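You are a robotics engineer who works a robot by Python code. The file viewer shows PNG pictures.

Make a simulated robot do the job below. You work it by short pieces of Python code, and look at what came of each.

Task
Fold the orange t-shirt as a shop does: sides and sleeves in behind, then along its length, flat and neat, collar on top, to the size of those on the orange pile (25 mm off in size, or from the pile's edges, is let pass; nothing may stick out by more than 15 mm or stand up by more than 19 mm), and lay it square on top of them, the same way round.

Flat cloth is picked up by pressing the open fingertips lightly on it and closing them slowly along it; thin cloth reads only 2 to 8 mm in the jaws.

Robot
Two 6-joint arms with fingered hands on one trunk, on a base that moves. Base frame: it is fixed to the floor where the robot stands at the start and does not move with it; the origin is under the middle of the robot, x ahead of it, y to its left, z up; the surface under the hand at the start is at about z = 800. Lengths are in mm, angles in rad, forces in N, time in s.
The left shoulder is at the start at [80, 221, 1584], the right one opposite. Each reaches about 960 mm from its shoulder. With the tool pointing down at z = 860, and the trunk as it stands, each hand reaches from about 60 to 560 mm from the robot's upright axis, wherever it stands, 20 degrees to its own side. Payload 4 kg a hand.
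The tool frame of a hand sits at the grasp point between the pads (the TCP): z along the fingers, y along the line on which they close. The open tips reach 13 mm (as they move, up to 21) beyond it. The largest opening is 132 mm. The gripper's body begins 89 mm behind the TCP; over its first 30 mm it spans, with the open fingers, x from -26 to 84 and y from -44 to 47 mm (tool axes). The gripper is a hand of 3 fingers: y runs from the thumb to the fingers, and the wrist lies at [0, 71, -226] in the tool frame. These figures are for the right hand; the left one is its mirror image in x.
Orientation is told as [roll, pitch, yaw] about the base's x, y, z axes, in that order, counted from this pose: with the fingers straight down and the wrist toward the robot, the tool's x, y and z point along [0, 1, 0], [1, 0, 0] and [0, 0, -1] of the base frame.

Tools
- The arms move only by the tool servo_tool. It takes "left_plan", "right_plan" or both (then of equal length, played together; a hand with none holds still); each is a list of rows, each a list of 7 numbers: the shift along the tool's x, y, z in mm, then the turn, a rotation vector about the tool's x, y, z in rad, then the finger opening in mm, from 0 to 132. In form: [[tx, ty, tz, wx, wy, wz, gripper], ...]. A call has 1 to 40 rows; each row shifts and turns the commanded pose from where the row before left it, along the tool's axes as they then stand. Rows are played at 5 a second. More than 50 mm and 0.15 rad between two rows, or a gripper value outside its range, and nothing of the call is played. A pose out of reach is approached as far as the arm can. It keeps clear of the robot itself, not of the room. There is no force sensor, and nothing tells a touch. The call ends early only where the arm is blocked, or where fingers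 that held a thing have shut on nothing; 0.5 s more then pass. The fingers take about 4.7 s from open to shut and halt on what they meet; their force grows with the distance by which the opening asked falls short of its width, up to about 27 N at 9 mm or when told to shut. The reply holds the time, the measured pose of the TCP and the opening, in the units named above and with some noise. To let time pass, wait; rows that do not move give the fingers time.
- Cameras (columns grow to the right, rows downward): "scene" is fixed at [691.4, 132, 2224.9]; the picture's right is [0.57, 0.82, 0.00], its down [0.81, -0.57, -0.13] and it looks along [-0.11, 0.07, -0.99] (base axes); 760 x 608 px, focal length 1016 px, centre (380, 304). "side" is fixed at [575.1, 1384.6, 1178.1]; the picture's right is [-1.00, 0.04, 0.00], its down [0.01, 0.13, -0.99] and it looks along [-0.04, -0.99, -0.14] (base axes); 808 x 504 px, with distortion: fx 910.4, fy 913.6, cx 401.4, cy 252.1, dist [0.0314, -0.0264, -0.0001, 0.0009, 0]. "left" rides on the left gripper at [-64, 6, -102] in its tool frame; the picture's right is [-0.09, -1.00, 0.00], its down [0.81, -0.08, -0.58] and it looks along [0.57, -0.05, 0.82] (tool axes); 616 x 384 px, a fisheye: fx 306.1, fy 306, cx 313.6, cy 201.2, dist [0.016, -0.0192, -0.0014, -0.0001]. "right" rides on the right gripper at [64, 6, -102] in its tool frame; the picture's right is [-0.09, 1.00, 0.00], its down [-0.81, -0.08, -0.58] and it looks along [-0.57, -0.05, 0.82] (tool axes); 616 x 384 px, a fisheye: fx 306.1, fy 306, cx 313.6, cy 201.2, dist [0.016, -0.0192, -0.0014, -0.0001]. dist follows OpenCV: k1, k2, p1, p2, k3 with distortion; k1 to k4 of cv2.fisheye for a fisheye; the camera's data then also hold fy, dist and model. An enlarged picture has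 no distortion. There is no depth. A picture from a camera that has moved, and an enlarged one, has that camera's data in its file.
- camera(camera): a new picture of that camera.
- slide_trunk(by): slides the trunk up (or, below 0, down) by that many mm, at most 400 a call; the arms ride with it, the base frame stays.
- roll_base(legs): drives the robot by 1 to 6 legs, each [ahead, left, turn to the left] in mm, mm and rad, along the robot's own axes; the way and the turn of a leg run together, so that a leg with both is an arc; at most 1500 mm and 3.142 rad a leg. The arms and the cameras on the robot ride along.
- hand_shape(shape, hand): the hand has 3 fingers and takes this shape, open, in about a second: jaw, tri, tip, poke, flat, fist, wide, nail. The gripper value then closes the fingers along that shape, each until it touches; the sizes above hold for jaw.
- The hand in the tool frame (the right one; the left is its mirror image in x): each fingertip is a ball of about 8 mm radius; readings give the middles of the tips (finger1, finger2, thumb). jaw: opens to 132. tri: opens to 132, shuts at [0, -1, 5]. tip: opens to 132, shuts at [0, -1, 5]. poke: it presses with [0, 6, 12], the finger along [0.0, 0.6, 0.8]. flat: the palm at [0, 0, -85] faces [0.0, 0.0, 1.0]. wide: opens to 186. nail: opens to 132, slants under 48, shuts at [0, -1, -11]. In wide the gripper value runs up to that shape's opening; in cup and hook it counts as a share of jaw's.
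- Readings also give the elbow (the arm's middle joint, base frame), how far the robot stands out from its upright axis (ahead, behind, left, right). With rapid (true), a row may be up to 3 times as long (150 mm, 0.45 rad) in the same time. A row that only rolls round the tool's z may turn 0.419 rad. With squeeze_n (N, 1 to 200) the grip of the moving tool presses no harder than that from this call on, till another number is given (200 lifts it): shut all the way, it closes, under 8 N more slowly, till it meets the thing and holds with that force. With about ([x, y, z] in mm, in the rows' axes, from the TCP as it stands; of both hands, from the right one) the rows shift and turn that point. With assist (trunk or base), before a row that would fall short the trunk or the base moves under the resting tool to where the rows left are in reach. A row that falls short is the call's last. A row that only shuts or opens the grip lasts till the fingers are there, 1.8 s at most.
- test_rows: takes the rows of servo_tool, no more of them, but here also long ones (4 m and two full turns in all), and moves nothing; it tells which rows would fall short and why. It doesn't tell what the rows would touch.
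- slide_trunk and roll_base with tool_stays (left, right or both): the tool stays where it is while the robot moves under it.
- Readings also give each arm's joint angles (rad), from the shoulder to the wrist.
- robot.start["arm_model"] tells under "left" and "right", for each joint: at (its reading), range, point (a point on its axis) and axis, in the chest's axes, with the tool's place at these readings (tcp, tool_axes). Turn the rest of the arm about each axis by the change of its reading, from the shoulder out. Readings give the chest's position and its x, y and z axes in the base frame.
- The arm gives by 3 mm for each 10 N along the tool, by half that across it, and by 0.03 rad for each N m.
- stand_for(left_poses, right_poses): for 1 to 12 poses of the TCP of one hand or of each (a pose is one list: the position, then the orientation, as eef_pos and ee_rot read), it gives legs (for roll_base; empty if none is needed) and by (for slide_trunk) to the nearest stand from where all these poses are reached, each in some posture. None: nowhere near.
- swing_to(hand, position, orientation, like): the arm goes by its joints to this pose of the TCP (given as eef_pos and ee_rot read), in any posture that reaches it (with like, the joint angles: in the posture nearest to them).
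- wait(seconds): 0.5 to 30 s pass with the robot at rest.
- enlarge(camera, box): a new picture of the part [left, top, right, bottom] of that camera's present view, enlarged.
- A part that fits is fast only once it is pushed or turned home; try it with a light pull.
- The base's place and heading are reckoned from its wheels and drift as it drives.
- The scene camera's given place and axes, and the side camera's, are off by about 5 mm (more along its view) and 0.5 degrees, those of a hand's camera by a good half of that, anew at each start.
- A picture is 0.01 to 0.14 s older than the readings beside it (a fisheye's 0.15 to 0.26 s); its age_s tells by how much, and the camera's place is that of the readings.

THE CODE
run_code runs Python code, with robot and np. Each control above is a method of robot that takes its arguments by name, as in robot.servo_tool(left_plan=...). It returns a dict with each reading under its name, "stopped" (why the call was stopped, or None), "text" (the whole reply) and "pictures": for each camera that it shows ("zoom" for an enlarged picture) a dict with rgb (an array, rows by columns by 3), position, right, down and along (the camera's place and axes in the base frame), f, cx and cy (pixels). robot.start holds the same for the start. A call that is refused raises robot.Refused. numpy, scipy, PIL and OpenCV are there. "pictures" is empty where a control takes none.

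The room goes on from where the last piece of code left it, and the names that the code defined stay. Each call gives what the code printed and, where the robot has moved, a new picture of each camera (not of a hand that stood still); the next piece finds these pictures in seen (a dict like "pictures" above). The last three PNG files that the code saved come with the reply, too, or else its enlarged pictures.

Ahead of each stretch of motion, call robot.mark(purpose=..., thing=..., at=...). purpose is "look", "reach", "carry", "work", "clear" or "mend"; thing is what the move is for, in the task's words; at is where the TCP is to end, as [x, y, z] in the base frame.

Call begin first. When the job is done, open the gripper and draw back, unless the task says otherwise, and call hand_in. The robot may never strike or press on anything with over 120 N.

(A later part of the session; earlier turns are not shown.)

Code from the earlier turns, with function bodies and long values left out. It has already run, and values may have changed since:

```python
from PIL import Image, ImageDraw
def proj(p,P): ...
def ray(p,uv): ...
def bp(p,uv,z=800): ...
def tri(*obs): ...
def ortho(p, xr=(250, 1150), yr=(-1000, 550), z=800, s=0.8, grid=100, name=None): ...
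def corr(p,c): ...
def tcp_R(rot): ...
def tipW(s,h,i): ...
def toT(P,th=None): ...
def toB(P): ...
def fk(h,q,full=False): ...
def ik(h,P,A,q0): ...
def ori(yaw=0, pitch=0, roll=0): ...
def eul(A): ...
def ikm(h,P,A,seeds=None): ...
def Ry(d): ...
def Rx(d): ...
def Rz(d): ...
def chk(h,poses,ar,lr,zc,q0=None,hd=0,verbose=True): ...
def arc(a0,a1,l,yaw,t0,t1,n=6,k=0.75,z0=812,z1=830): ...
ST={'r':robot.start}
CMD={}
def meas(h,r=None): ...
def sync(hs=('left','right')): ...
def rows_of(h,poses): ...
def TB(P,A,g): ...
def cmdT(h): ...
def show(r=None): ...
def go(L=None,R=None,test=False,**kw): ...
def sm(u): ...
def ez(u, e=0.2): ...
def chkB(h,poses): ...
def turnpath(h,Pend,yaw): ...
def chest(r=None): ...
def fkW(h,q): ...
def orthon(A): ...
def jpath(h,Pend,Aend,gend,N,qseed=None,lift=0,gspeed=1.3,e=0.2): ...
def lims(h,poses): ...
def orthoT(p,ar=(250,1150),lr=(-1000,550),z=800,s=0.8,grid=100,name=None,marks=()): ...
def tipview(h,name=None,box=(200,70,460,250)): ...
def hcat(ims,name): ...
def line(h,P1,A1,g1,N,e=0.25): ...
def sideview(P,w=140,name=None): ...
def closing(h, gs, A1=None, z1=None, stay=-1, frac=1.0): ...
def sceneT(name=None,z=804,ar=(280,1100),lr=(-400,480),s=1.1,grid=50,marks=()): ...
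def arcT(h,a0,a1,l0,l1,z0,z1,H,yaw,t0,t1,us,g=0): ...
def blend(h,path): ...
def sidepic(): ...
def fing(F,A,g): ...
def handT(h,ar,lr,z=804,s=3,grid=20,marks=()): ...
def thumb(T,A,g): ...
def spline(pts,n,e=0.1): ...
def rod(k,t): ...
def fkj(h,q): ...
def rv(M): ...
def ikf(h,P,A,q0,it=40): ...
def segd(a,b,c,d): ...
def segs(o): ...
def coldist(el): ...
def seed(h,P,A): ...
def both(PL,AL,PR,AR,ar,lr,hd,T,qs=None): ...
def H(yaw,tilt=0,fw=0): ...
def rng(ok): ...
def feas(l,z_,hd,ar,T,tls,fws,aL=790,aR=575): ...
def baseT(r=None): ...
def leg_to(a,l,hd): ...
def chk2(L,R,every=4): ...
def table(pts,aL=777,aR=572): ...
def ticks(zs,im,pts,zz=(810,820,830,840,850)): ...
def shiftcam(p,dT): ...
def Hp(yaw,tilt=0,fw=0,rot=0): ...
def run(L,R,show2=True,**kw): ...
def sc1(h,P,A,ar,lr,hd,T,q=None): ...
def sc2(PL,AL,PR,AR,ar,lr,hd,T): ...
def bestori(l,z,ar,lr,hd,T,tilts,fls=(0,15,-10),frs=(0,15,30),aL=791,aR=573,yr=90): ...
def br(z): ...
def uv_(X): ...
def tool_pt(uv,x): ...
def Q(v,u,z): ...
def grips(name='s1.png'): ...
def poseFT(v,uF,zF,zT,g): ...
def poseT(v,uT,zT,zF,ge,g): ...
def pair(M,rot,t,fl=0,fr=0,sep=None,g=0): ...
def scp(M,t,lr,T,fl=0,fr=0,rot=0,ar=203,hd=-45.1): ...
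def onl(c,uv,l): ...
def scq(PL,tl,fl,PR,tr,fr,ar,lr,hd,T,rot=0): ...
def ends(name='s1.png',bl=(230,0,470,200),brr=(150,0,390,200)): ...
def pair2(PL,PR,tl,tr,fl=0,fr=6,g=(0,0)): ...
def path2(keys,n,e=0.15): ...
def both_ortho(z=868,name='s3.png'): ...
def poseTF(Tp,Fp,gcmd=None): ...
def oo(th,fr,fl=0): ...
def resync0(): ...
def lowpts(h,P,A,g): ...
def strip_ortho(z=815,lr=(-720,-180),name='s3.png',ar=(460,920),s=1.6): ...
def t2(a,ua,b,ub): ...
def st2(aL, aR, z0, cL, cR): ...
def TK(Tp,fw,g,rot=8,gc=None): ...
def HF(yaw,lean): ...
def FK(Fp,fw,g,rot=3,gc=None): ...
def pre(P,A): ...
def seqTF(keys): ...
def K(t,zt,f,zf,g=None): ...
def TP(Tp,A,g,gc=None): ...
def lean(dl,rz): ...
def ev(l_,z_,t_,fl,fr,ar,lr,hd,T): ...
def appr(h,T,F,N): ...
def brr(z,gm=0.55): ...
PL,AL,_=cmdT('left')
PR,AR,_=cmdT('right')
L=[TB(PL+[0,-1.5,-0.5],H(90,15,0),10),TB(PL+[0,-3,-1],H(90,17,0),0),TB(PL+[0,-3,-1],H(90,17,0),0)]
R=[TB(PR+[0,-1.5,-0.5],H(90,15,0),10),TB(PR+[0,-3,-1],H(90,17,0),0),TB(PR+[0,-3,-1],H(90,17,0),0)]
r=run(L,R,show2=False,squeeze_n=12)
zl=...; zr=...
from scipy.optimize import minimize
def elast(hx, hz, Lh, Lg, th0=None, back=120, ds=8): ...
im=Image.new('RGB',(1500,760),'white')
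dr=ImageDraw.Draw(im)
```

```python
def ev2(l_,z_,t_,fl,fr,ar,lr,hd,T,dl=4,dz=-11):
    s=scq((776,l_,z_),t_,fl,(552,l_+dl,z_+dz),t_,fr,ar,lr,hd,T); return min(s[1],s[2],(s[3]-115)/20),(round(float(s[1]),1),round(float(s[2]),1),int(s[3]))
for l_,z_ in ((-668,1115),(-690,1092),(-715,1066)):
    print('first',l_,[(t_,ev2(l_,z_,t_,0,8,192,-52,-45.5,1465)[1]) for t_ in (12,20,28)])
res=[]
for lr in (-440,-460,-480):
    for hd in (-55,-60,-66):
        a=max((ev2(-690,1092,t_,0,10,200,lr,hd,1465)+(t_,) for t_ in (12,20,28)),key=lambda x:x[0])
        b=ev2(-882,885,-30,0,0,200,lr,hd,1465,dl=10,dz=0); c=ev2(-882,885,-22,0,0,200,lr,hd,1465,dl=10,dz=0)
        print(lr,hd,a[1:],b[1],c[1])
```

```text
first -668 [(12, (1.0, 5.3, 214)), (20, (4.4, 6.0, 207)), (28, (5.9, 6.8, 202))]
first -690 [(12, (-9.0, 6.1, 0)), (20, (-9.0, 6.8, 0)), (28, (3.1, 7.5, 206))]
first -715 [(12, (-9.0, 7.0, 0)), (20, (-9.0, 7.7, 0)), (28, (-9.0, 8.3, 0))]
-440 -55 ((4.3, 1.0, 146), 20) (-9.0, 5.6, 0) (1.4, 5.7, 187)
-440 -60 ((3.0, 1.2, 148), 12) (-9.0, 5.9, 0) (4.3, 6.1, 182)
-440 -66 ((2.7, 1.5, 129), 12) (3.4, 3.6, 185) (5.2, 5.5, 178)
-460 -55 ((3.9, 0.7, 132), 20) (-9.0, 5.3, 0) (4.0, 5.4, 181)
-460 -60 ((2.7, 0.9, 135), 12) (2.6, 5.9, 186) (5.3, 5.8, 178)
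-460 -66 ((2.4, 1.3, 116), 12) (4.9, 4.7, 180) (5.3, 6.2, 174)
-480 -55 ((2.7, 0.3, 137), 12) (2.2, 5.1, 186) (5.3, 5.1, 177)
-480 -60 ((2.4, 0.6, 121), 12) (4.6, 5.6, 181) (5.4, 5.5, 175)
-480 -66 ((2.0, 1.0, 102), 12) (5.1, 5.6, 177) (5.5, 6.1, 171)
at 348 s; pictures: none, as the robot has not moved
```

```python
PL,AL,_=cmdT('left'); PR,AR,_=cmdT('right'); SEP=float(np.linalg.norm(PL-PR))+2; print(PL,PR,SEP)
Hh=np.array([-577,858.])
def key(l_,z_,t_,fr,dr=12,aL=775,aR=551,fl=0):
    v=np.array([l_,z_])-Hh; w=Hh+v*(1-dr/np.linalg.norm(v)); return [aL,l_,z_,aR,w[0],w[1],t_,t_,fl,fr]
keys=[list(PL)+list(PR)+[17,17,0,0],key(-271,860,22,4,aL=774),key(-286,936,25,8),key(-331,1031,25,10),key(-402,1106,24,10),key(-490,1149,23,10),key(-565,1157,22,10)]
def path3(keys,n,e=0.15):
    from scipy.interpolate import PchipInterpolator
    K=np.array(keys,float); s_=np.r_[0,np.cumsum(np.linalg.norm(np.diff(K[:,:3],axis=0),axis=1))]; f=PchipInterpolator(s_,K); L=[];R=[]
    for i in range(1,n+1):
        k=f(s_[-1]*min(1,float(ez(i/n,e)))); L.append(TB(k[:3],H(90,k[6],k[8]),0)); R.append(TB(k[3:6],H(90,k[7],k[9]),0))
    return L,R
L,R=path3(keys,30,e=0.18)
robot.mark(purpose='work',thing='orange t-shirt, fold along its length onto the pile',at=R[-1][0].tolist())
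r=run(L,R)
if r:
    z,im=sideview((665,-570,1000),w=330,name='s2.png')
```

```text
[ 773.4577 -267.0197  816.2361] [ 551.     -278.9737  816.0209] 224.77875887123713
0 sc -1.2 dd 119 cd 206 [ 773. -267.  818.] [ 0.35  0.1   0.    1.33  1.   -1.12  1.7 ] [ 551. -279.  818.] [-1.05  0.31  0.    1.05 -0.96 -1.66 -1.26]
1 sc -1.2 dd 119 cd 204 [ 774. -267.  824.] [ 0.35  0.1   0.    1.35  1.01 -1.13  1.7 ] [ 551. -279.  824.] [-1.05  0.3   0.    1.08 -0.97 -1.68 -1.26]
2 sc -1.3 dd 117 cd 200 [ 774. -268.  833.] [ 0.36  0.09  0.    1.37  1.03 -1.14  1.71] [ 551. -280.  833.] [-1.06  0.29  0.    1.12 -1.   -1.7  -1.26]
3 sc -1.4 dd 114 cd 196 [ 774. -269.  846.] [ 0.37  0.08  0.    1.41  1.05 -1.16  1.72] [ 551. -281.  847.] [-1.07  0.27  0.    1.17 -1.03 -1.72 -1.27]
4 sc -1.5 dd 112 cd 192 [ 774. -271.  863.] [ 0.37  0.07  0.    1.46  1.06 -1.18  1.75] [ 551. -283.  863.] [-1.08  0.25  0.    1.23 -1.06 -1.75 -1.29]
5 sc -1.6 dd 111 cd 189 [ 774. -274.  883.] [ 0.37  0.07  0.    1.52  1.06 -1.21  1.78] [ 551. -286.  883.] [-1.08  0.23  0.    1.3  -1.09 -1.77 -1.33]
6 sc -1.5 dd 111 cd 186 [ 775. -278.  904.] [ 0.37  0.06  0.    1.57  1.06 -1.23  1.83] [ 551. -290.  902.] [-1.08  0.22  0.    1.37 -1.12 -1.79 -1.36]
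7 sc -1.5 dd 113 cd 185 [ 775. -283.  924.] [ 0.37  0.07  0.    1.62  1.05 -1.24  1.88] [ 551. -294.  921.] [-1.08  0.2   0.    1.44 -1.14 -1.81 -1.4 ]
8 sc -1.3 dd 117 cd 184 [ 775. -288.  943.] [ 0.36  0.08  0.    1.67  1.04 -1.26  1.93] [ 551. -300.  940.] [-1.07  0.2   0.    1.5  -1.15 -1.82 -1.45]
9 sc -1.1 dd 122 cd 184 [ 775. -295.  962.] [ 0.34  0.09  0.    1.71  1.02 -1.28  1.99] [ 551. -306.  958.] [-1.06  0.19  0.    1.57 -1.17 -1.82 -1.49]
10 sc -0.9 dd 128 cd 185 [ 775. -303.  981.] [ 0.32  0.1   0.    1.74  1.   -1.29  2.04] [ 551. -314.  977.] [-1.04  0.18  0.    1.62 -1.18 -1.82 -1.54]
11 sc -0.6 dd 135 cd 186 [ 775. -313. 1000.] [ 0.3   0.13  0.    1.77  0.98 -1.3   2.1 ] [ 551. -323.  994.] [-1.02  0.18  0.    1.68 -1.19 -1.82 -1.6 ]
12 sc -0.3 dd 142 cd 189 [ 775. -323. 1018.] [ 0.28  0.15  0.    1.8   0.96 -1.31  2.15] [ 551. -333. 1011.] [-1.    0.19  0.    1.73 -1.19 -1.82 -1.65]
13 sc -0.0 dd 149 cd 192 [ 775. -333. 1035.] [ 0.26  0.18  0.    1.81  0.94 -1.32  2.2 ] [ 551. -343. 1028.] [-0.98  0.19  0.    1.77 -1.2  -1.82 -1.7 ]
15 sc 0.6 dd 164 cd 200 [ 775. -359. 1067.] [ 0.21  0.24  0.    1.83  0.89 -1.34  2.29] [ 551. -368. 1059.] [-0.92  0.21  0.    1.84 -1.2  -1.8  -1.81]
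23 sc 2.0 dd 200 cd 259 [ 775. -498. 1150.] [-0.02  0.57  0.    1.59  0.69 -1.29  2.5 ] [ 551. -501. 1139.] [-0.6   0.32  0.    1.96 -1.04 -1.68 -2.12]
29 sc 2.2 dd 206 cd 286 [ 775. -565. 1157.] [-0.1   0.71  0.    1.36  0.64 -1.19  2.51] [ 551. -565. 1145.] [-0.46  0.37  0.    1.9  -0.94 -1.59 -2.18]
worst -1.55 [(np.float64(21.1), np.float64(0.027), 'zmin', np.float64(818.0)), (np.float64(20.2), np.float64(0.034), 'zmin', np.float64(818.0))]
t 355.5 stopped None base [179.9, -85.0, -0.971] chest [186.3, -89.2, 1465.5]
left T [ 774.7 -566.  1156.5] cmd [ 775. -565. 1157.] rpy [ 0.  22.2 89.8] dA 0.005 g 6.3 tips [[-11.3, 8.7, 4.7], [12.0, 6.7, 3.4], [0.2, -6.6, 0.7]] q [-0.105, 0.695, 0.0, 1.403, 0.634, -1.197, 2.522]
right T [ 550.1 -567.4 1143.6] cmd [ 551.  -565.5 1145. ] rpy [-10.8  21.7  86.1] dA 0.002 g 5.5 tips [[12.1, 6.4, 3.6], [-12.3, 7.7, 4.0], [-0.2, -5.6, 1.5]] q [-0.452, 0.354, 0.0, 1.939, -0.934, -1.59, -2.196]
at 356 s; pictures: scene, right, left, side, s2.png
```

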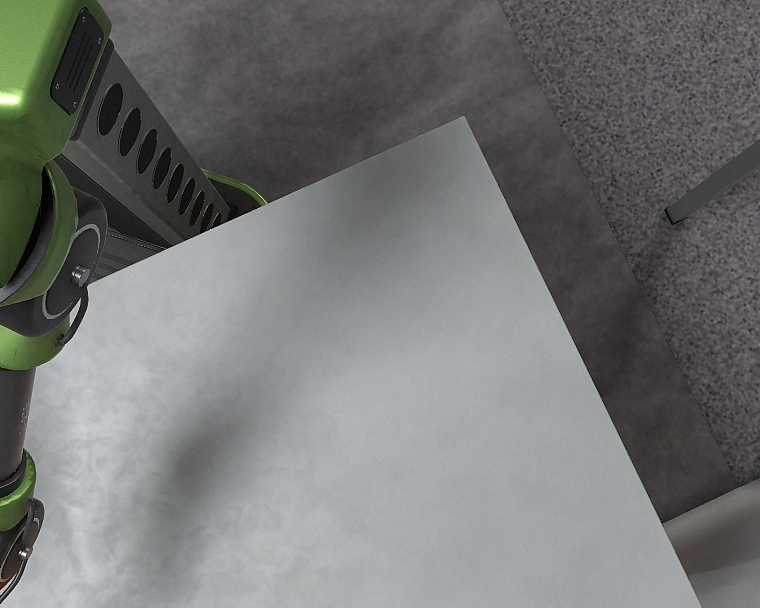

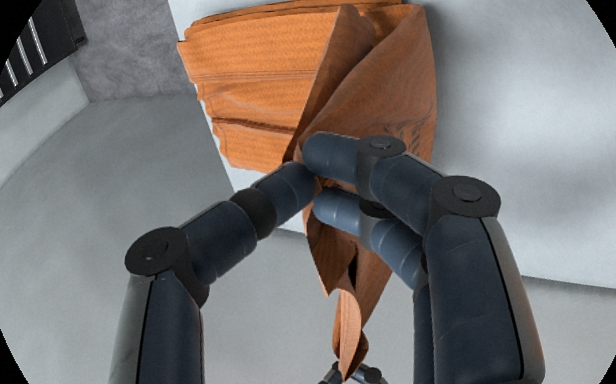

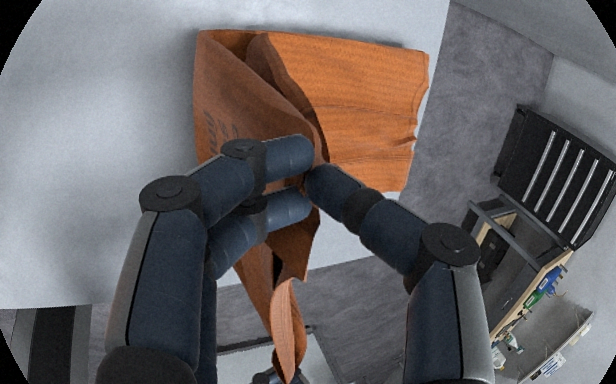

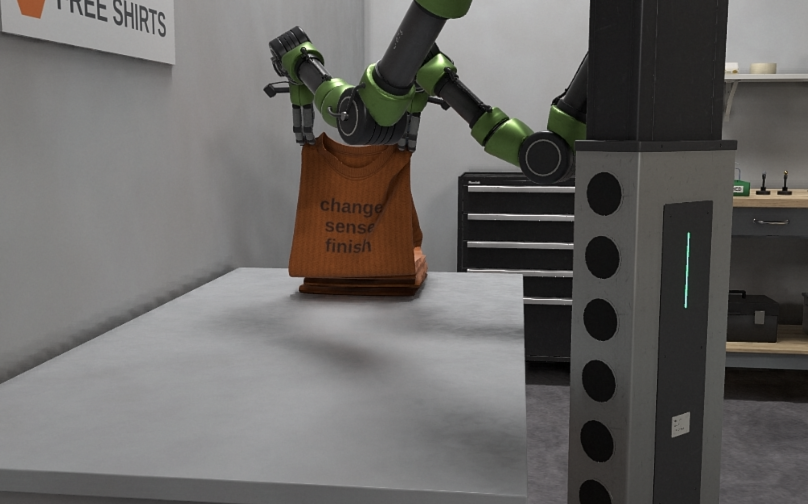

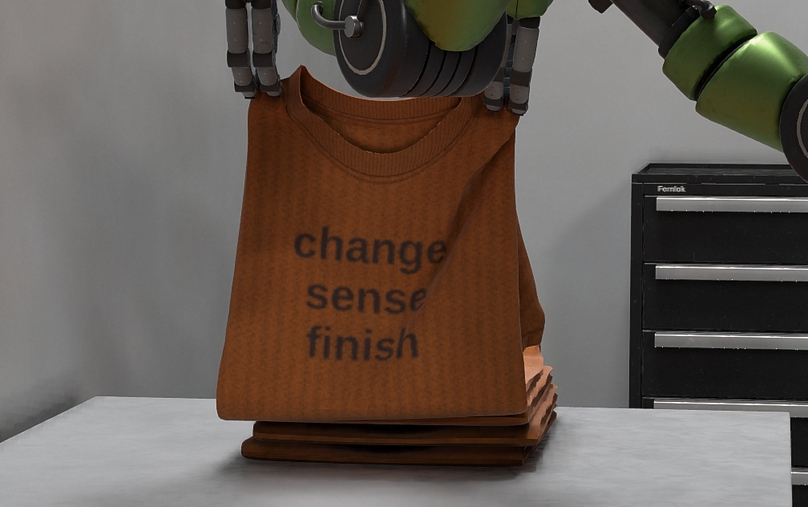

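```python
zl=robot.enlarge(camera='left',box=[180,0,440,200])['pictures']['zoom']; zr=robot.enlarge(camera='right',box=[190,0,450,200])['pictures']['zoom']
hcat([brr(zl,0.65),brr(zr,0.65)],'s1.png')
pL,pR=strip_ortho(z=862,lr=(-960,-480),name='s3.png',ar=(470,880),s=1.8)
z,im=sideview((600,-600,930),w=170); brr(z,0.7).save('s2.png')
```

```text
at 356 s; pictures: s1.png, s3.png, s2.png
```

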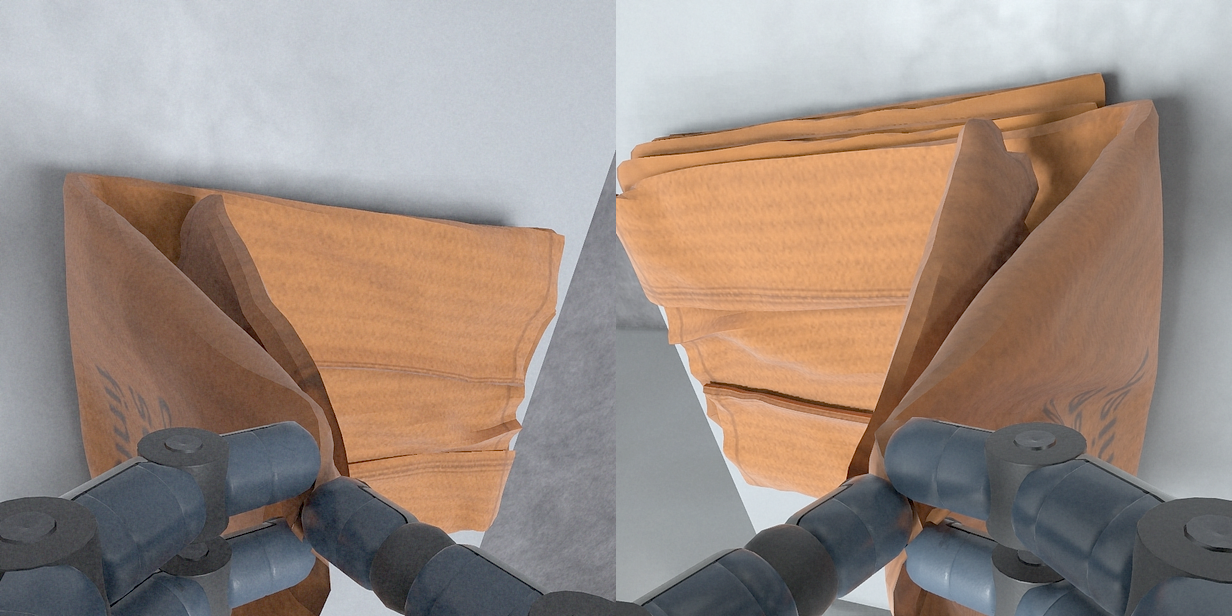

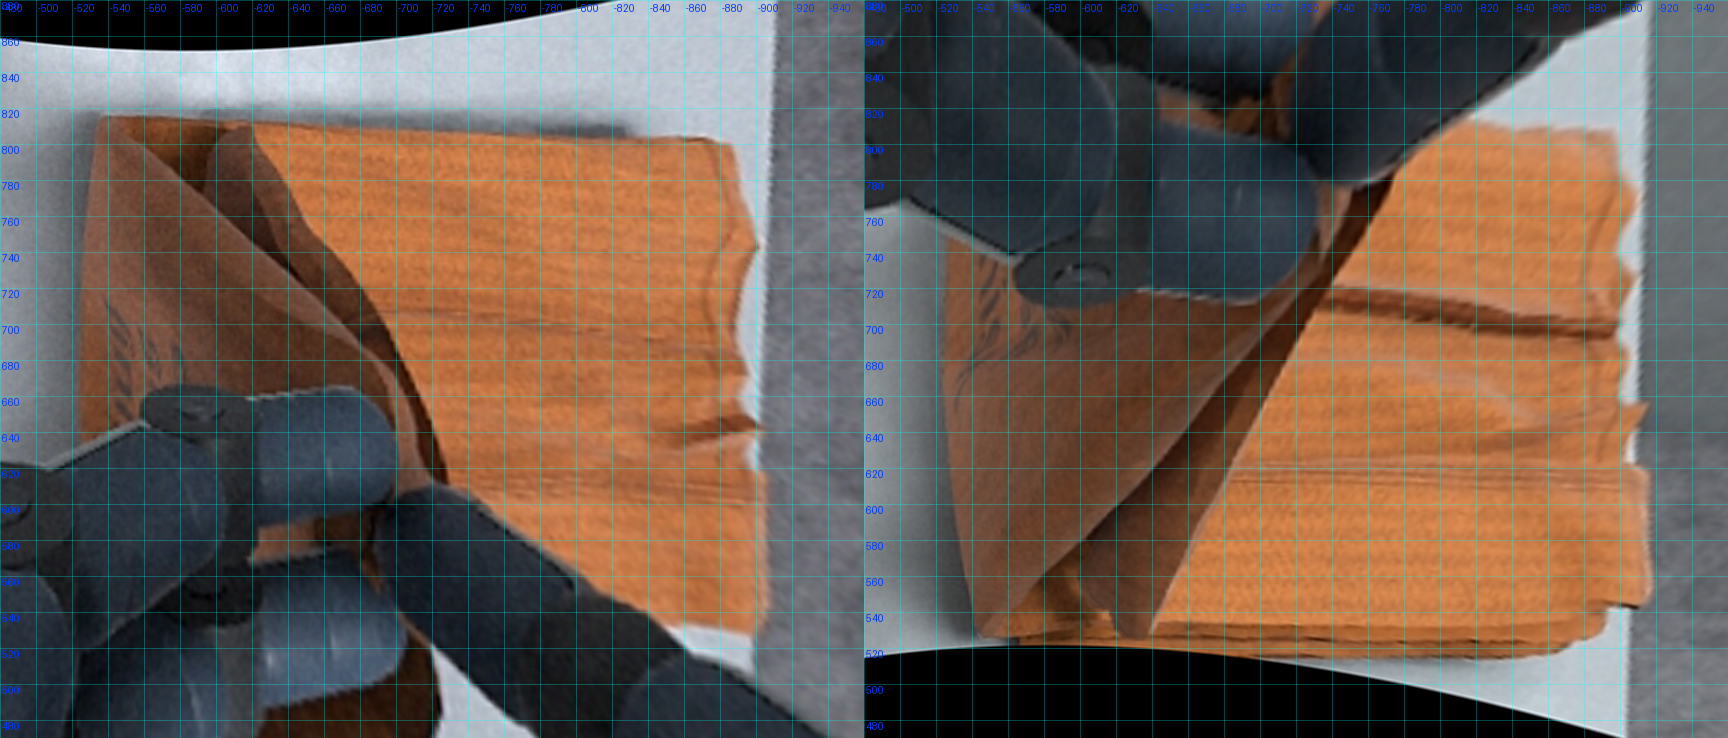

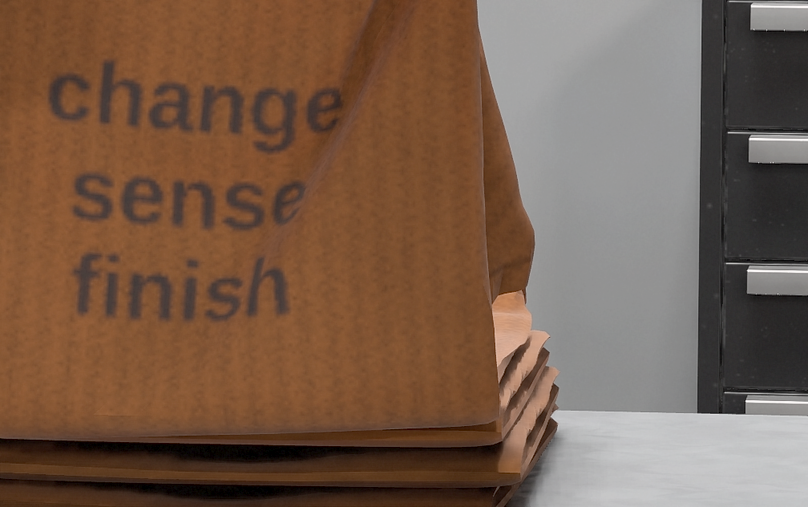

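```python
PL,AL,_=cmdT('left'); PR,AR,_=cmdT('right')
keys=[list(PL)+list(PR)+[22,22,0,10],[772,-577,1140,554,-575,1132,22,22,-2,11],[769,-588,1118,557,-584,1112,22,22,-4,12]]
L,R=path3(keys,6,e=0.3)
robot.mark(purpose='work',thing='orange t-shirt, fold along its length onto the pile',at=R[-1][0].tolist())
r=run(L,R)
def look3(zs=(665,-570,950),w=260,bl=(180,0,440,200),br_=(190,0,450,200),zo=868):
    zl=robot.enlarge(camera='left',box=list(bl))['pictures']['zoom']; zr=robot.enlarge(camera='right',box=list(br_))['pictures']['zoom']
    hcat([brr(zl,0.65),brr(zr,0.65)],'s1.png')
    pL,pR=strip_ortho(z=zo,lr=(-960,-480),name='s3.png',ar=(470,880),s=1.8)
    z,im=sideview(zs,w=w); brr(z,0.7).save('s2.png'); return zl,zr,z
if r: zl,zr,zs=look3(); print(toT(zl['position']),toT(zr['position']))
```

```text
5 sc 2.3 dd 207 cd 279 [ 769. -588. 1118.] [-0.11  0.74  0.    1.19  0.7  -1.09  2.47] [ 557. -584. 1112.] [-0.42  0.34  0.    1.84 -0.91 -1.49 -2.09]
worst 2.25 [(np.float64(10.9), np.float64(0.017), 'zmin', np.float64(1118.0)), (np.float64(9.4), np.float64(0.009), 'zmin', np.float64(1112.0))]
t 357.5 stopped None base [179.8, -85.0, -0.971] chest [186.2, -89.4, 1465.5]
left T [ 768.7 -588.6 1117.2] cmd [ 769. -588. 1118.] rpy [ 4.3 21.7 91.3] dA 0.007 g 6.7 tips [[-11.3, 8.7, 4.7], [12.0, 6.7, 3.4], [0.2, -6.6, 0.7]] q [-0.12, 0.721, 0.0, 1.234, 0.686, -1.103, 2.491]
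right T [ 556.1 -586.2 1110.9] cmd [ 557. -584. 1112.] rpy [-12.8  21.4  85.4] dA 0.004 g 5.2 tips [[12.1, 6.4, 3.6], [-12.3, 7.7, 4.0], [-0.2, -6.3, 1.9]] q [-0.412, 0.323, 0.0, 1.874, -0.899, -1.497, -2.11]
[ 839.9356 -545.2529 1205.7   ] [ 474.1654 -542.9613 1187.7   ]
at 358 s; pictures: scene, right, left, side, s1.png, s3.png, s2.png
```

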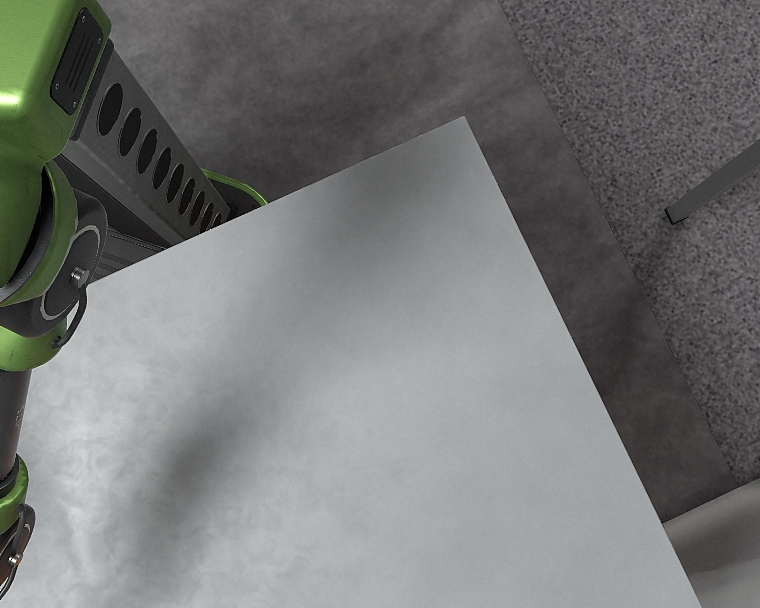

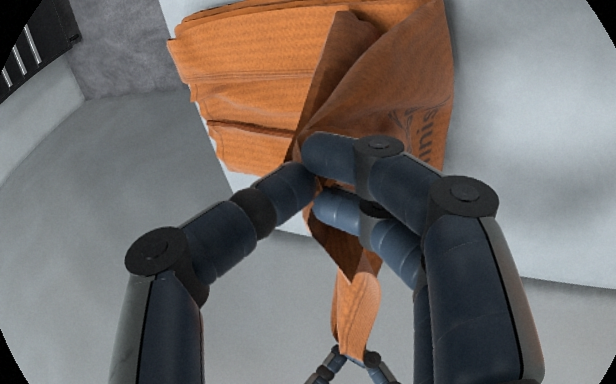

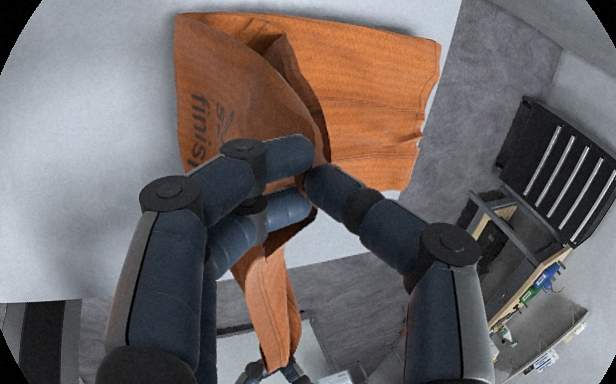

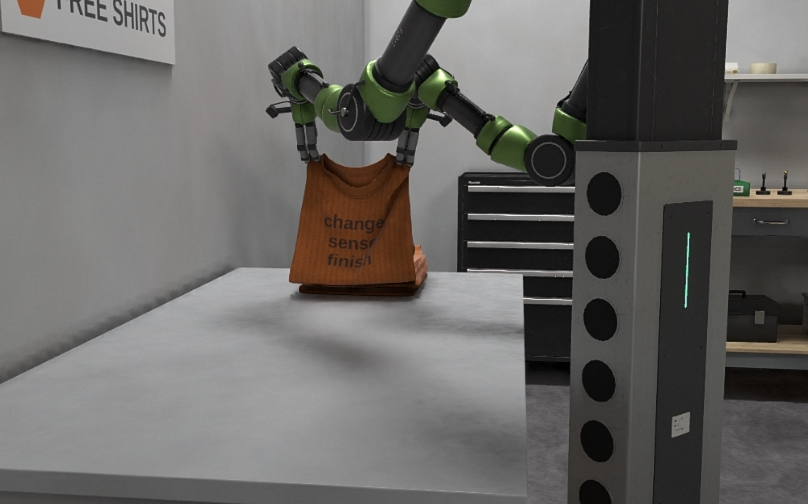

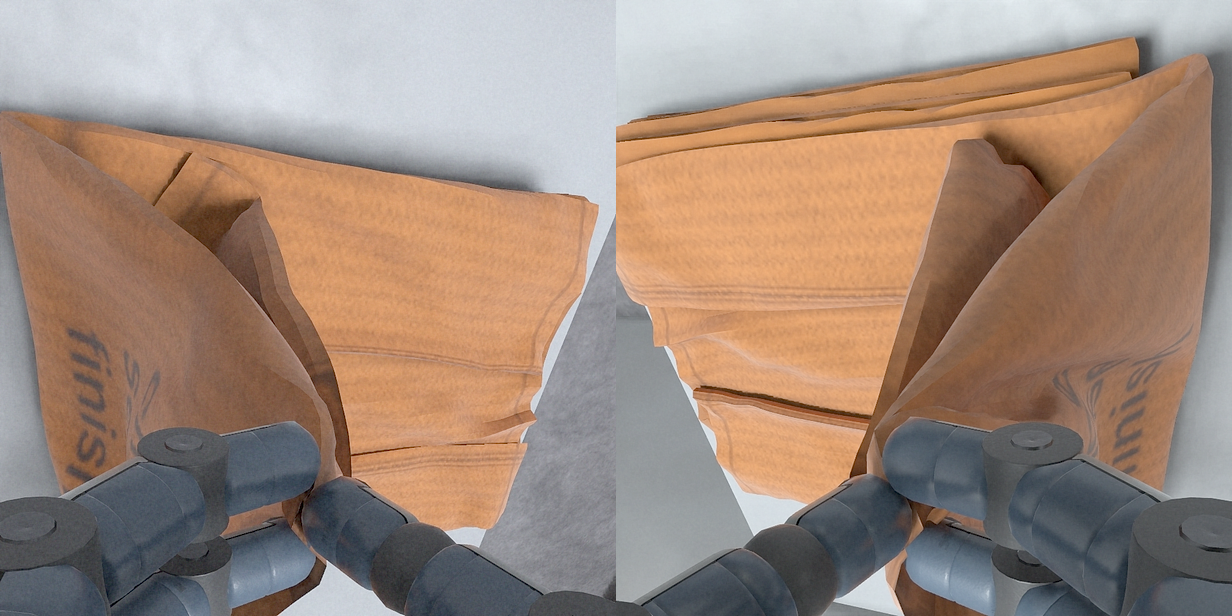

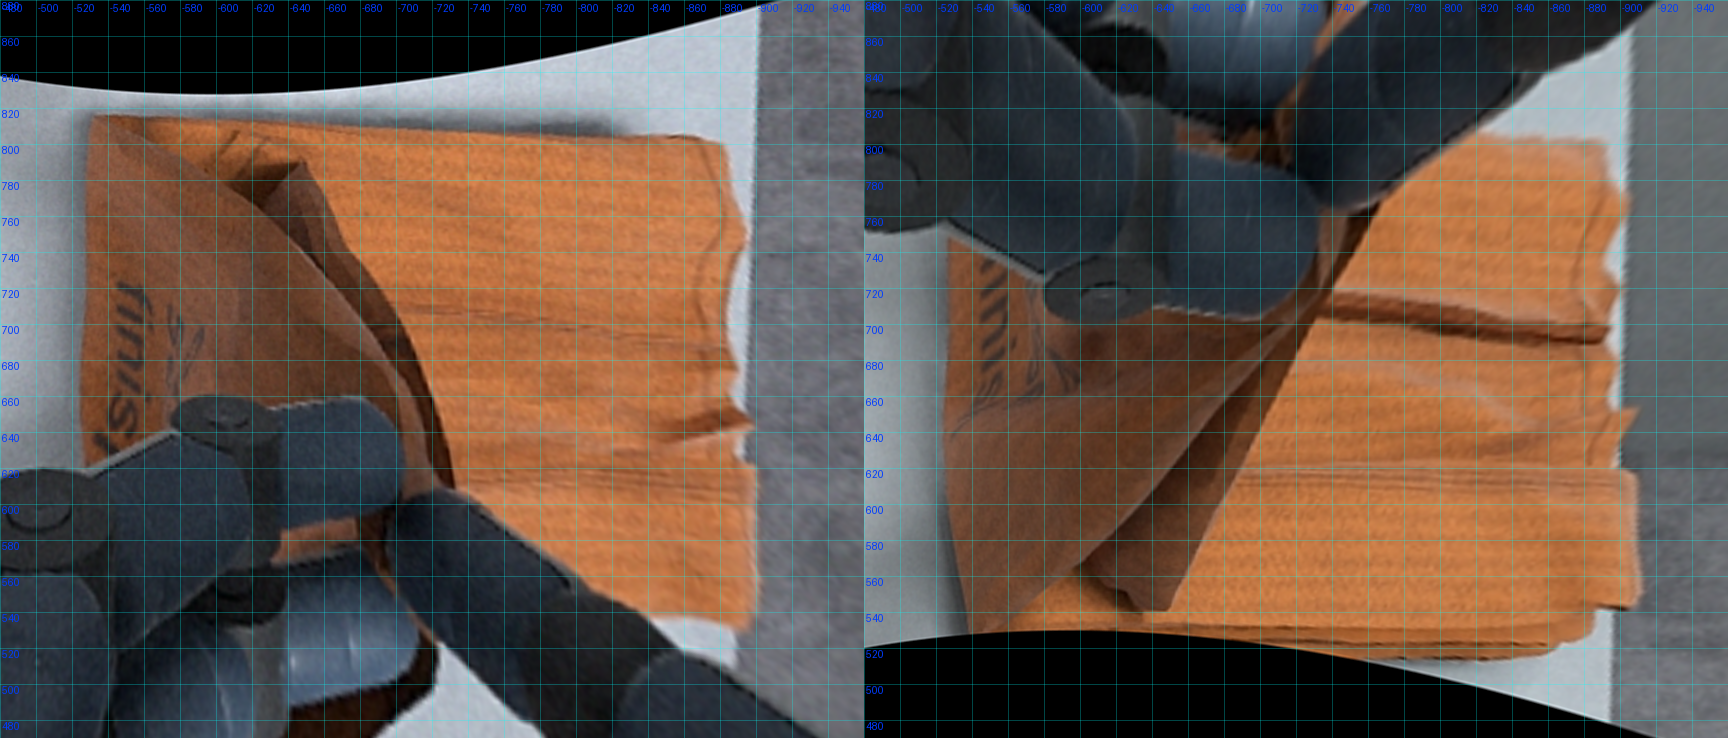

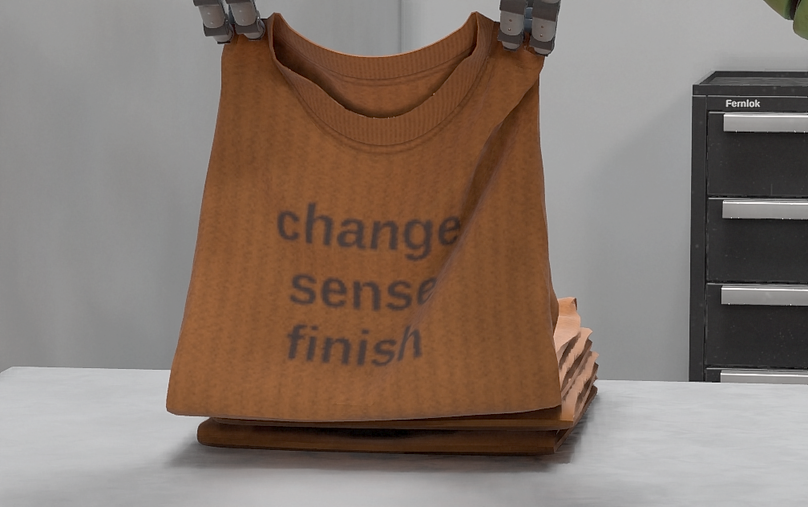

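```python
for lr,hd in ((-460,-60),(-450,-62),(-465,-57)):
    s=scq((772,-672,1064),20,-2,(554,-660,1053),20,11,200,lr,hd,1465); s1=scq((772,-672,1064),20,-2,(554,-660,1053),20,11,192,-52,-45.5,1465); print(lr,hd,np.round(s,1),np.round(s1,1))
for t_ in (22,26,30): print(t_,np.round(scq((772,-672,1064),t_,-2,(554,-660,1053),18,11,192,-52,-45.5,1465),1),np.round(scq((772,-672,1064),t_,-2,(554,-660,1053),18,11,200,-460,-60,1465),1))
```

```text
-460 -60 [-2.1  3.6  1.  98.6] [  1.2   1.2   7.1 217.1]
-450 -62 [-2.   3.7  1.3 99. ] [  1.2   1.2   7.1 217.1]
-465 -57 [ -1.8   3.7   0.8 105.5] [  1.2   1.2   7.1 217.1]
22 [  2.2   2.2   6.9 220.7] [ -1.8   3.8   1.  105.9]
26 [  3.    3.4   6.9 224. ] [ -1.6   4.1   1.  109. ]
30 [  3.1   4.1   6.9 228.7] [ -1.5   4.4   1.  111.9]
at 358 s; pictures: none, as the robot has not moved
```

```python
for l_,z_ in ((-680,1058),(-692,1049),(-704,1040)):
    for tl in (28,34):
        s1=scq((772,l_,z_),tl,0,(554,l_+12,z_-11),12,10,192,-52,-45.5,1465)
        print(l_,tl,np.round(s1[1:],1),[(lr,hd,np.round(scq((772,l_,z_),tl,0,(554,l_+12,z_-11),12,10,200,lr,hd,1465)[1:],1).tolist()) for lr,hd in ((-455,-60),(-440,-60),(-470,-54))])
for lr,hd in ((-455,-60),(-440,-60),(-470,-54)): print(lr,hd,[(t_,np.round(scq((774,-875,888),t_,0,(552,-863,888),t_,0,200,lr,hd,1465)[1:],1).tolist()) for t_ in (-22,-28,-33)])
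```

```text
-680 28 [  3.    6.6 234.9] [(-455, -60, [4.8, 1.2, 141.4]), (-440, -60, [5.0, 1.4, 152.9]), (-470, -54, [4.9, 0.6, 151.3])]
-680 34 [  3.9   6.6 236.1] [(-455, -60, [5.2, 1.2, 145.4]), (-440, -60, [5.3, 1.4, 157.1]), (-470, -54, [5.3, 0.6, 155.6])]
-692 28 [-9.  7.  0.] [(-455, -60, [5.1, 1.5, 151.7]), (-440, -60, [5.3, 1.7, 163.0]), (-470, -54, [5.3, 0.9, 159.9])]
-692 34 [  1.7   7.  236.1] [(-455, -60, [5.4, 1.5, 155.6]), (-440, -60, [5.6, 1.7, 167.2]), (-470, -54, [5.7, 0.9, 165.7])]
-704 28 [-9.   7.4  0. ] [(-455, -60, [5.5, 1.8, 159.1]), (-440, -60, [5.6, 2.0, 165.0]), (-470, -54, [5.7, 1.2, 161.4])]
-704 34 [-9.   7.4  0. ] [(-455, -60, [5.7, 1.8, 166.1]), (-440, -60, [5.9, 2.0, 174.1]), (-470, -54, [6.0, 1.2, 170.6])]
-455 -60 [(-22, [5.2, 5.7, 175.4]), (-28, [4.2, 5.7, 180.4]), (-33, [1.0, 5.7, 187.7])]
-440 -60 [(-22, [5.1, 5.9, 178.1]), (-28, [2.5, 5.9, 184.2]), (-33, [-9.0, 5.8, 0.0])]
-470 -54 [(-22, [5.3, 5.0, 176.3]), (-28, [2.9, 4.9, 182.2]), (-33, [-9.0, 4.9, 0.0])]
at 358 s; pictures: none, as the robot has not moved
```

```python
PL,AL,_=cmdT('left'); PR,AR,_=cmdT('right')
keys=[list(PL)+list(PR)+[22,22,-4,12],[769.5,-602,1103,557,-592,1090,23,20,-4,12],[770,-637,1084,556,-625,1071,24,16,-3,11],[771,-676,1060,555,-664,1049,26,12,-1,10]]
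L,R=path3(keys,9,e=0.25)
robot.mark(purpose='work',thing='orange t-shirt, fold along its length onto the pile',at=R[-1][0].tolist())
r=run(L,R)
if r: zl,zr,zs=look3(bl=(150,0,440,200),br_=(190,0,480,200)); print(toT(zl['position']),toT(zr['position']))
```

```text
7 sc 3.2 dd 231 cd 319 [ 771. -673. 1062.] [-0.19  0.95  0.    0.59  0.92 -0.7   2.1 ] [ 555. -661. 1051.] [-0.22  0.42  0.    1.59 -0.67 -1.36 -2.15]
8 sc 3.0 dd 232 cd 321 [ 771. -676. 1060.] [-0.19  0.97  0.    0.55  0.95 -0.68  2.07] [ 555. -664. 1049.] [-0.21  0.43  0.    1.58 -0.66 -1.35 -2.15]
worst 2.31 [(np.float64(15.9), np.float64(0.017), 'zmin', np.float64(1060.0)), (np.float64(15.8), np.float64(0.029), 'zmin', np.float64(1049.0))]
t 360.5 stopped None base [179.8, -85.0, -0.971] chest [186.1, -90.2, 1465.5]
left T [ 770.9 -677.7 1058.5] cmd [ 771. -676. 1060.] rpy [ 1.1 25.6 90.3] dA 0.007 g 6.7 tips [[-11.3, 8.7, 4.7], [12.0, 6.7, 3.4], [0.2, -6.6, 0.7]] q [-0.199, 0.93, 0.0, 0.642, 0.885, -0.707, 2.145]
right T [ 553.7 -666.3 1047.9] cmd [ 555. -664. 1049.] rpy [-10.2  11.9  87.7] dA 0.004 g 5.2 tips [[12.1, 6.4, 3.6], [-12.3, 7.7, 4.0], [0.3, -5.4, 0.9]] q [-0.206, 0.408, 0.0, 1.616, -0.66, -1.361, -2.159]
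[ 837.1434 -628.2284 1147.5   ] [ 473.6706 -638.8338 1133.1   ]
at 361 s; pictures: scene, right, left, side, s1.png, s3.png, s2.png
```

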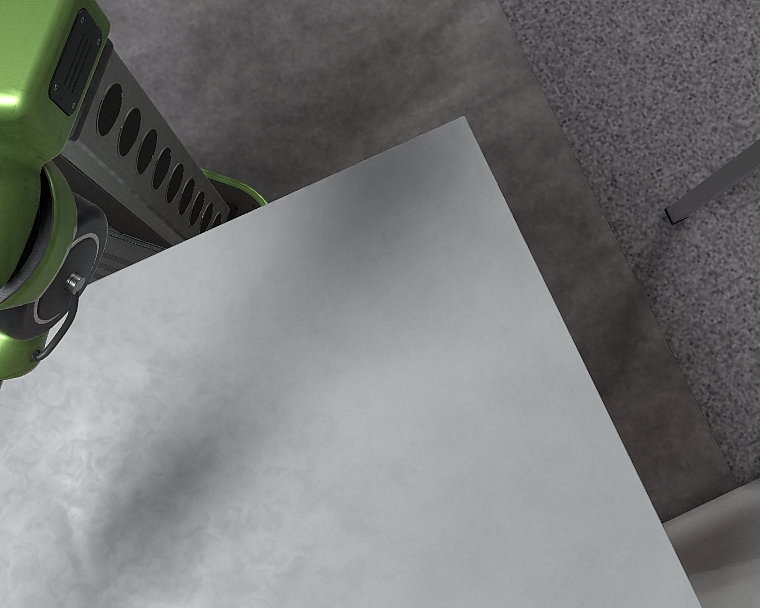

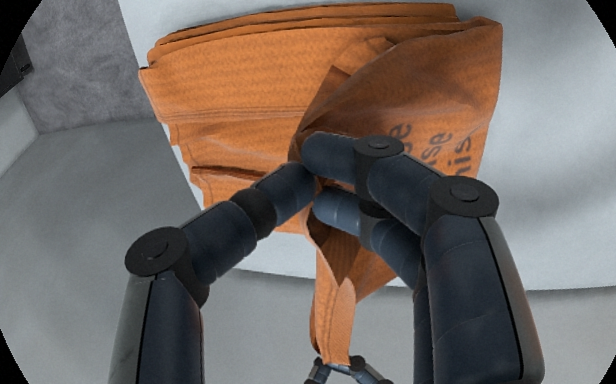

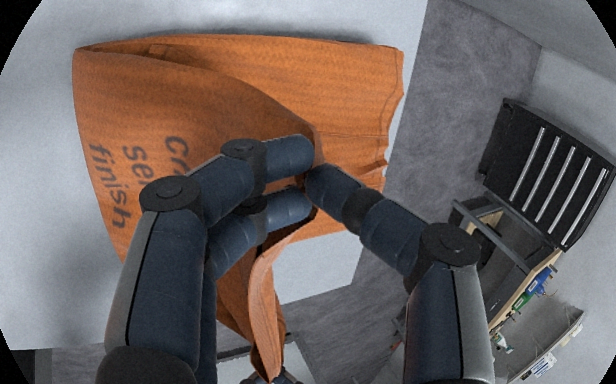

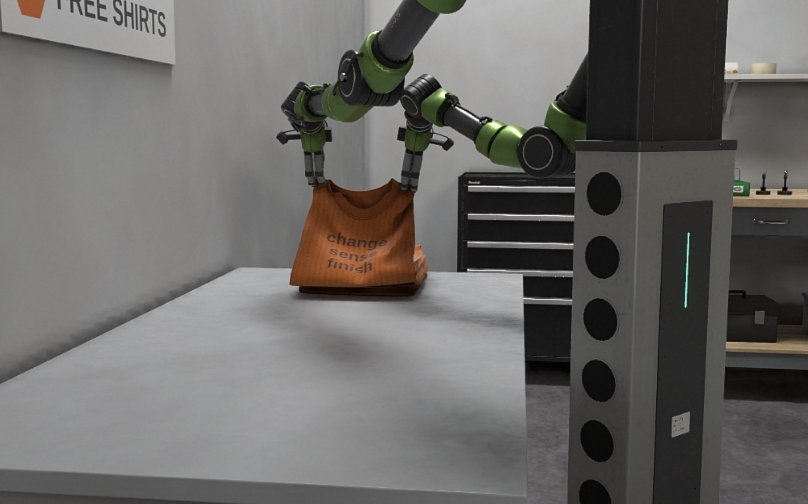

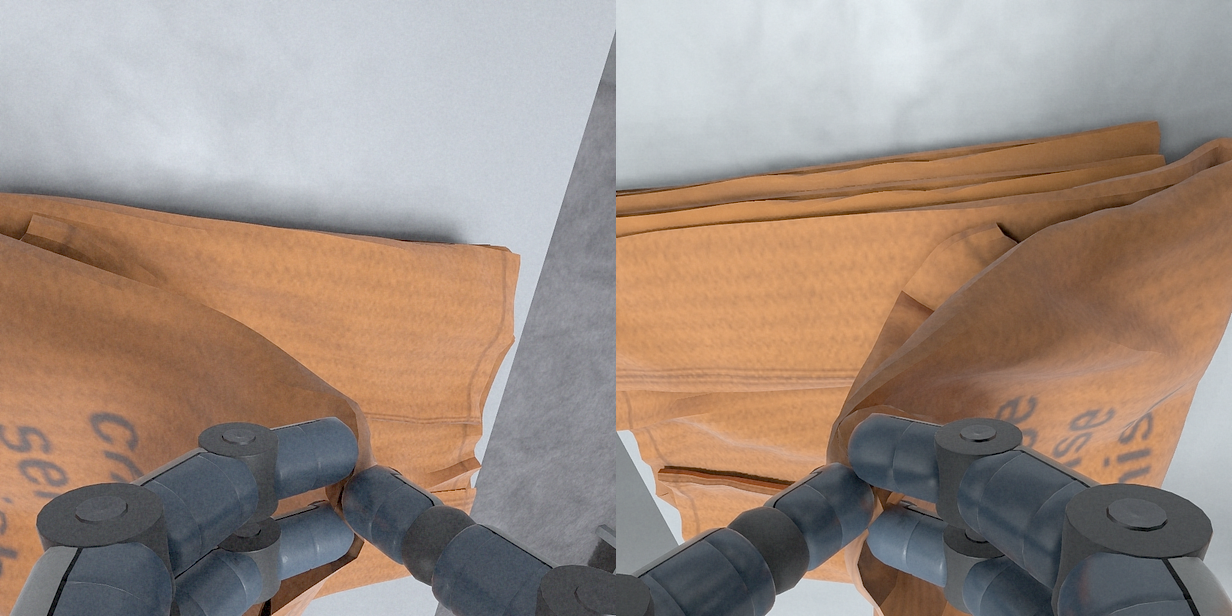

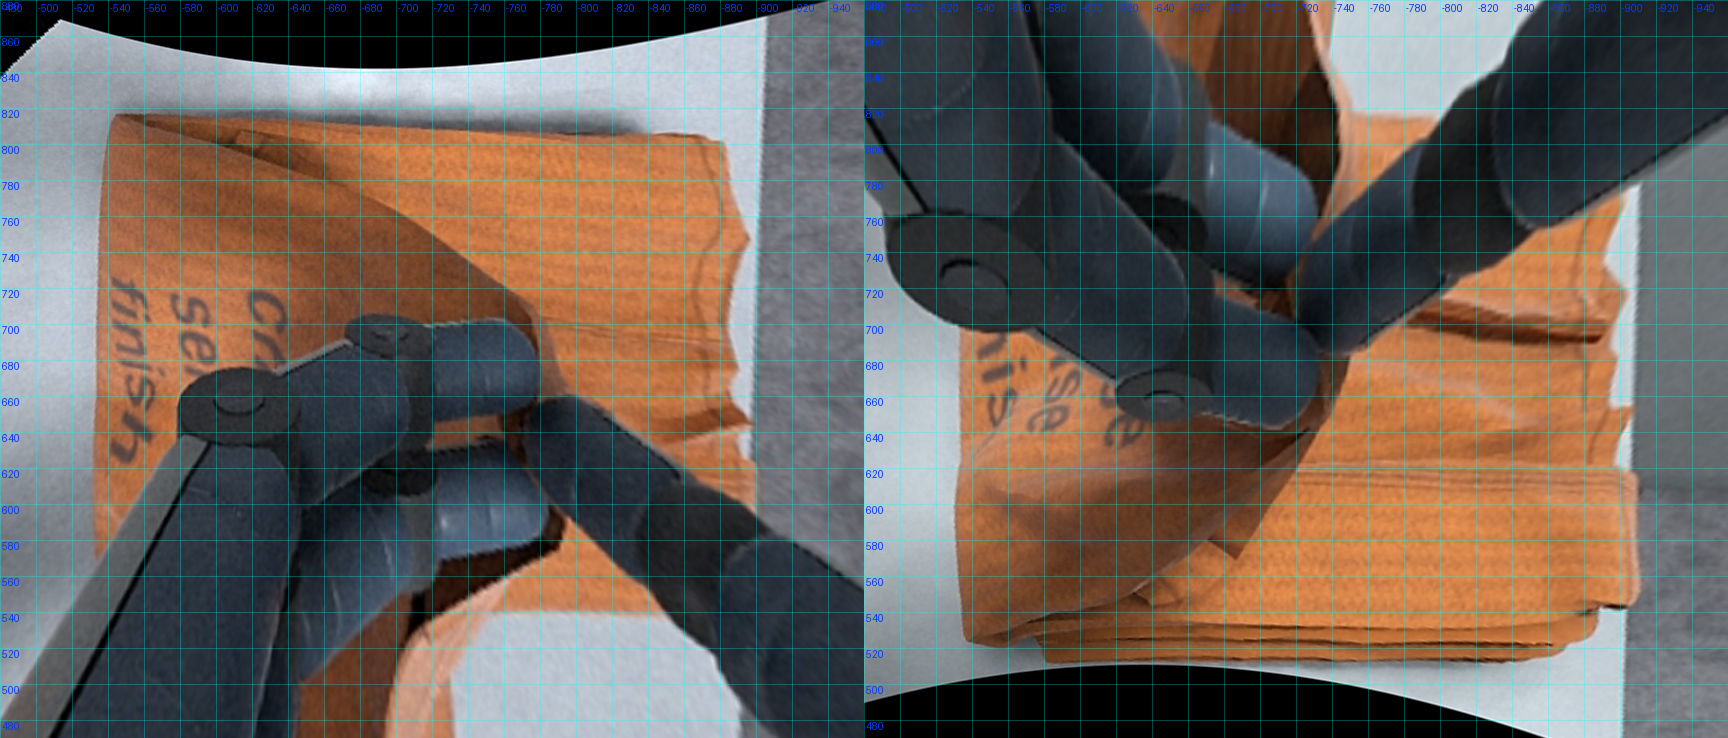

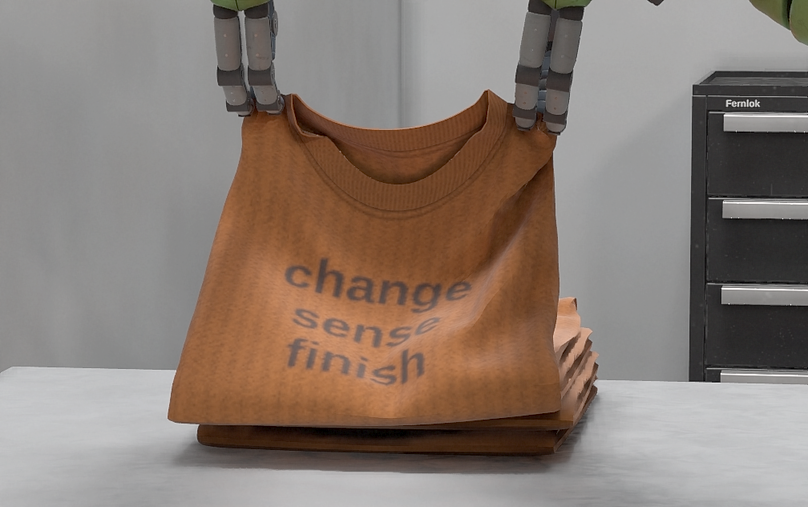

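```python
leg=leg_to(198,-460,-60); print(leg)
robot.mark(purpose='work',thing='orange t-shirt, fold along its length onto the pile',at=CMD['right'][0].tolist())
r=robot.roll_base(legs=[leg],tool_stays='both'); ST['r']=r; resync0(); show(); print(baseT(), r['stopped'])
zl,zr,zs=look3(bl=(150,0,440,200),br_=(190,0,480,200)); print(toT(zl['position']),toT(zr['position']))
```

```text
[329.27431939404033, -242.57398421448505, -0.252475805648025]
t 369.3 stopped None base [108.1, -494.4, -1.236] chest [112.1, -495.0, 1465.5]
left T [ 761.8 -688.  1060.2] cmd [ 761.8 -688.  1060.2] rpy [ 1.3 26.1 90. ] dA 0.000 g 6.3 tips [[-11.3, 8.7, 4.7], [12.0, 6.7, 3.4], [0.2, -6.6, 0.7]] q [0.78, 0.002, 0.0, 2.105, 1.084, -1.576, 2.182]
right T [ 545.9 -675.1 1047.8] cmd [ 545.9 -675.1 1047.8] rpy [-10.1  11.5  87.3] dA 0.000 g 5.2 tips [[12.1, 6.4, 3.6], [-12.3, 7.7, 4.0], [0.0, -6.1, 1.3]] q [-1.239, 0.328, 0.0, 1.738, -0.991, -1.908, -1.724]
(np.float64(193.12610313511502), np.float64(-467.7812290888176), np.float64(-60.71758347816976)) None
[ 828.6204 -637.9741 1148.5   ] [ 466.1604 -647.9928 1133.4   ]
at 369 s; pictures: scene, right, left, side, s1.png, s3.png, s2.png
```

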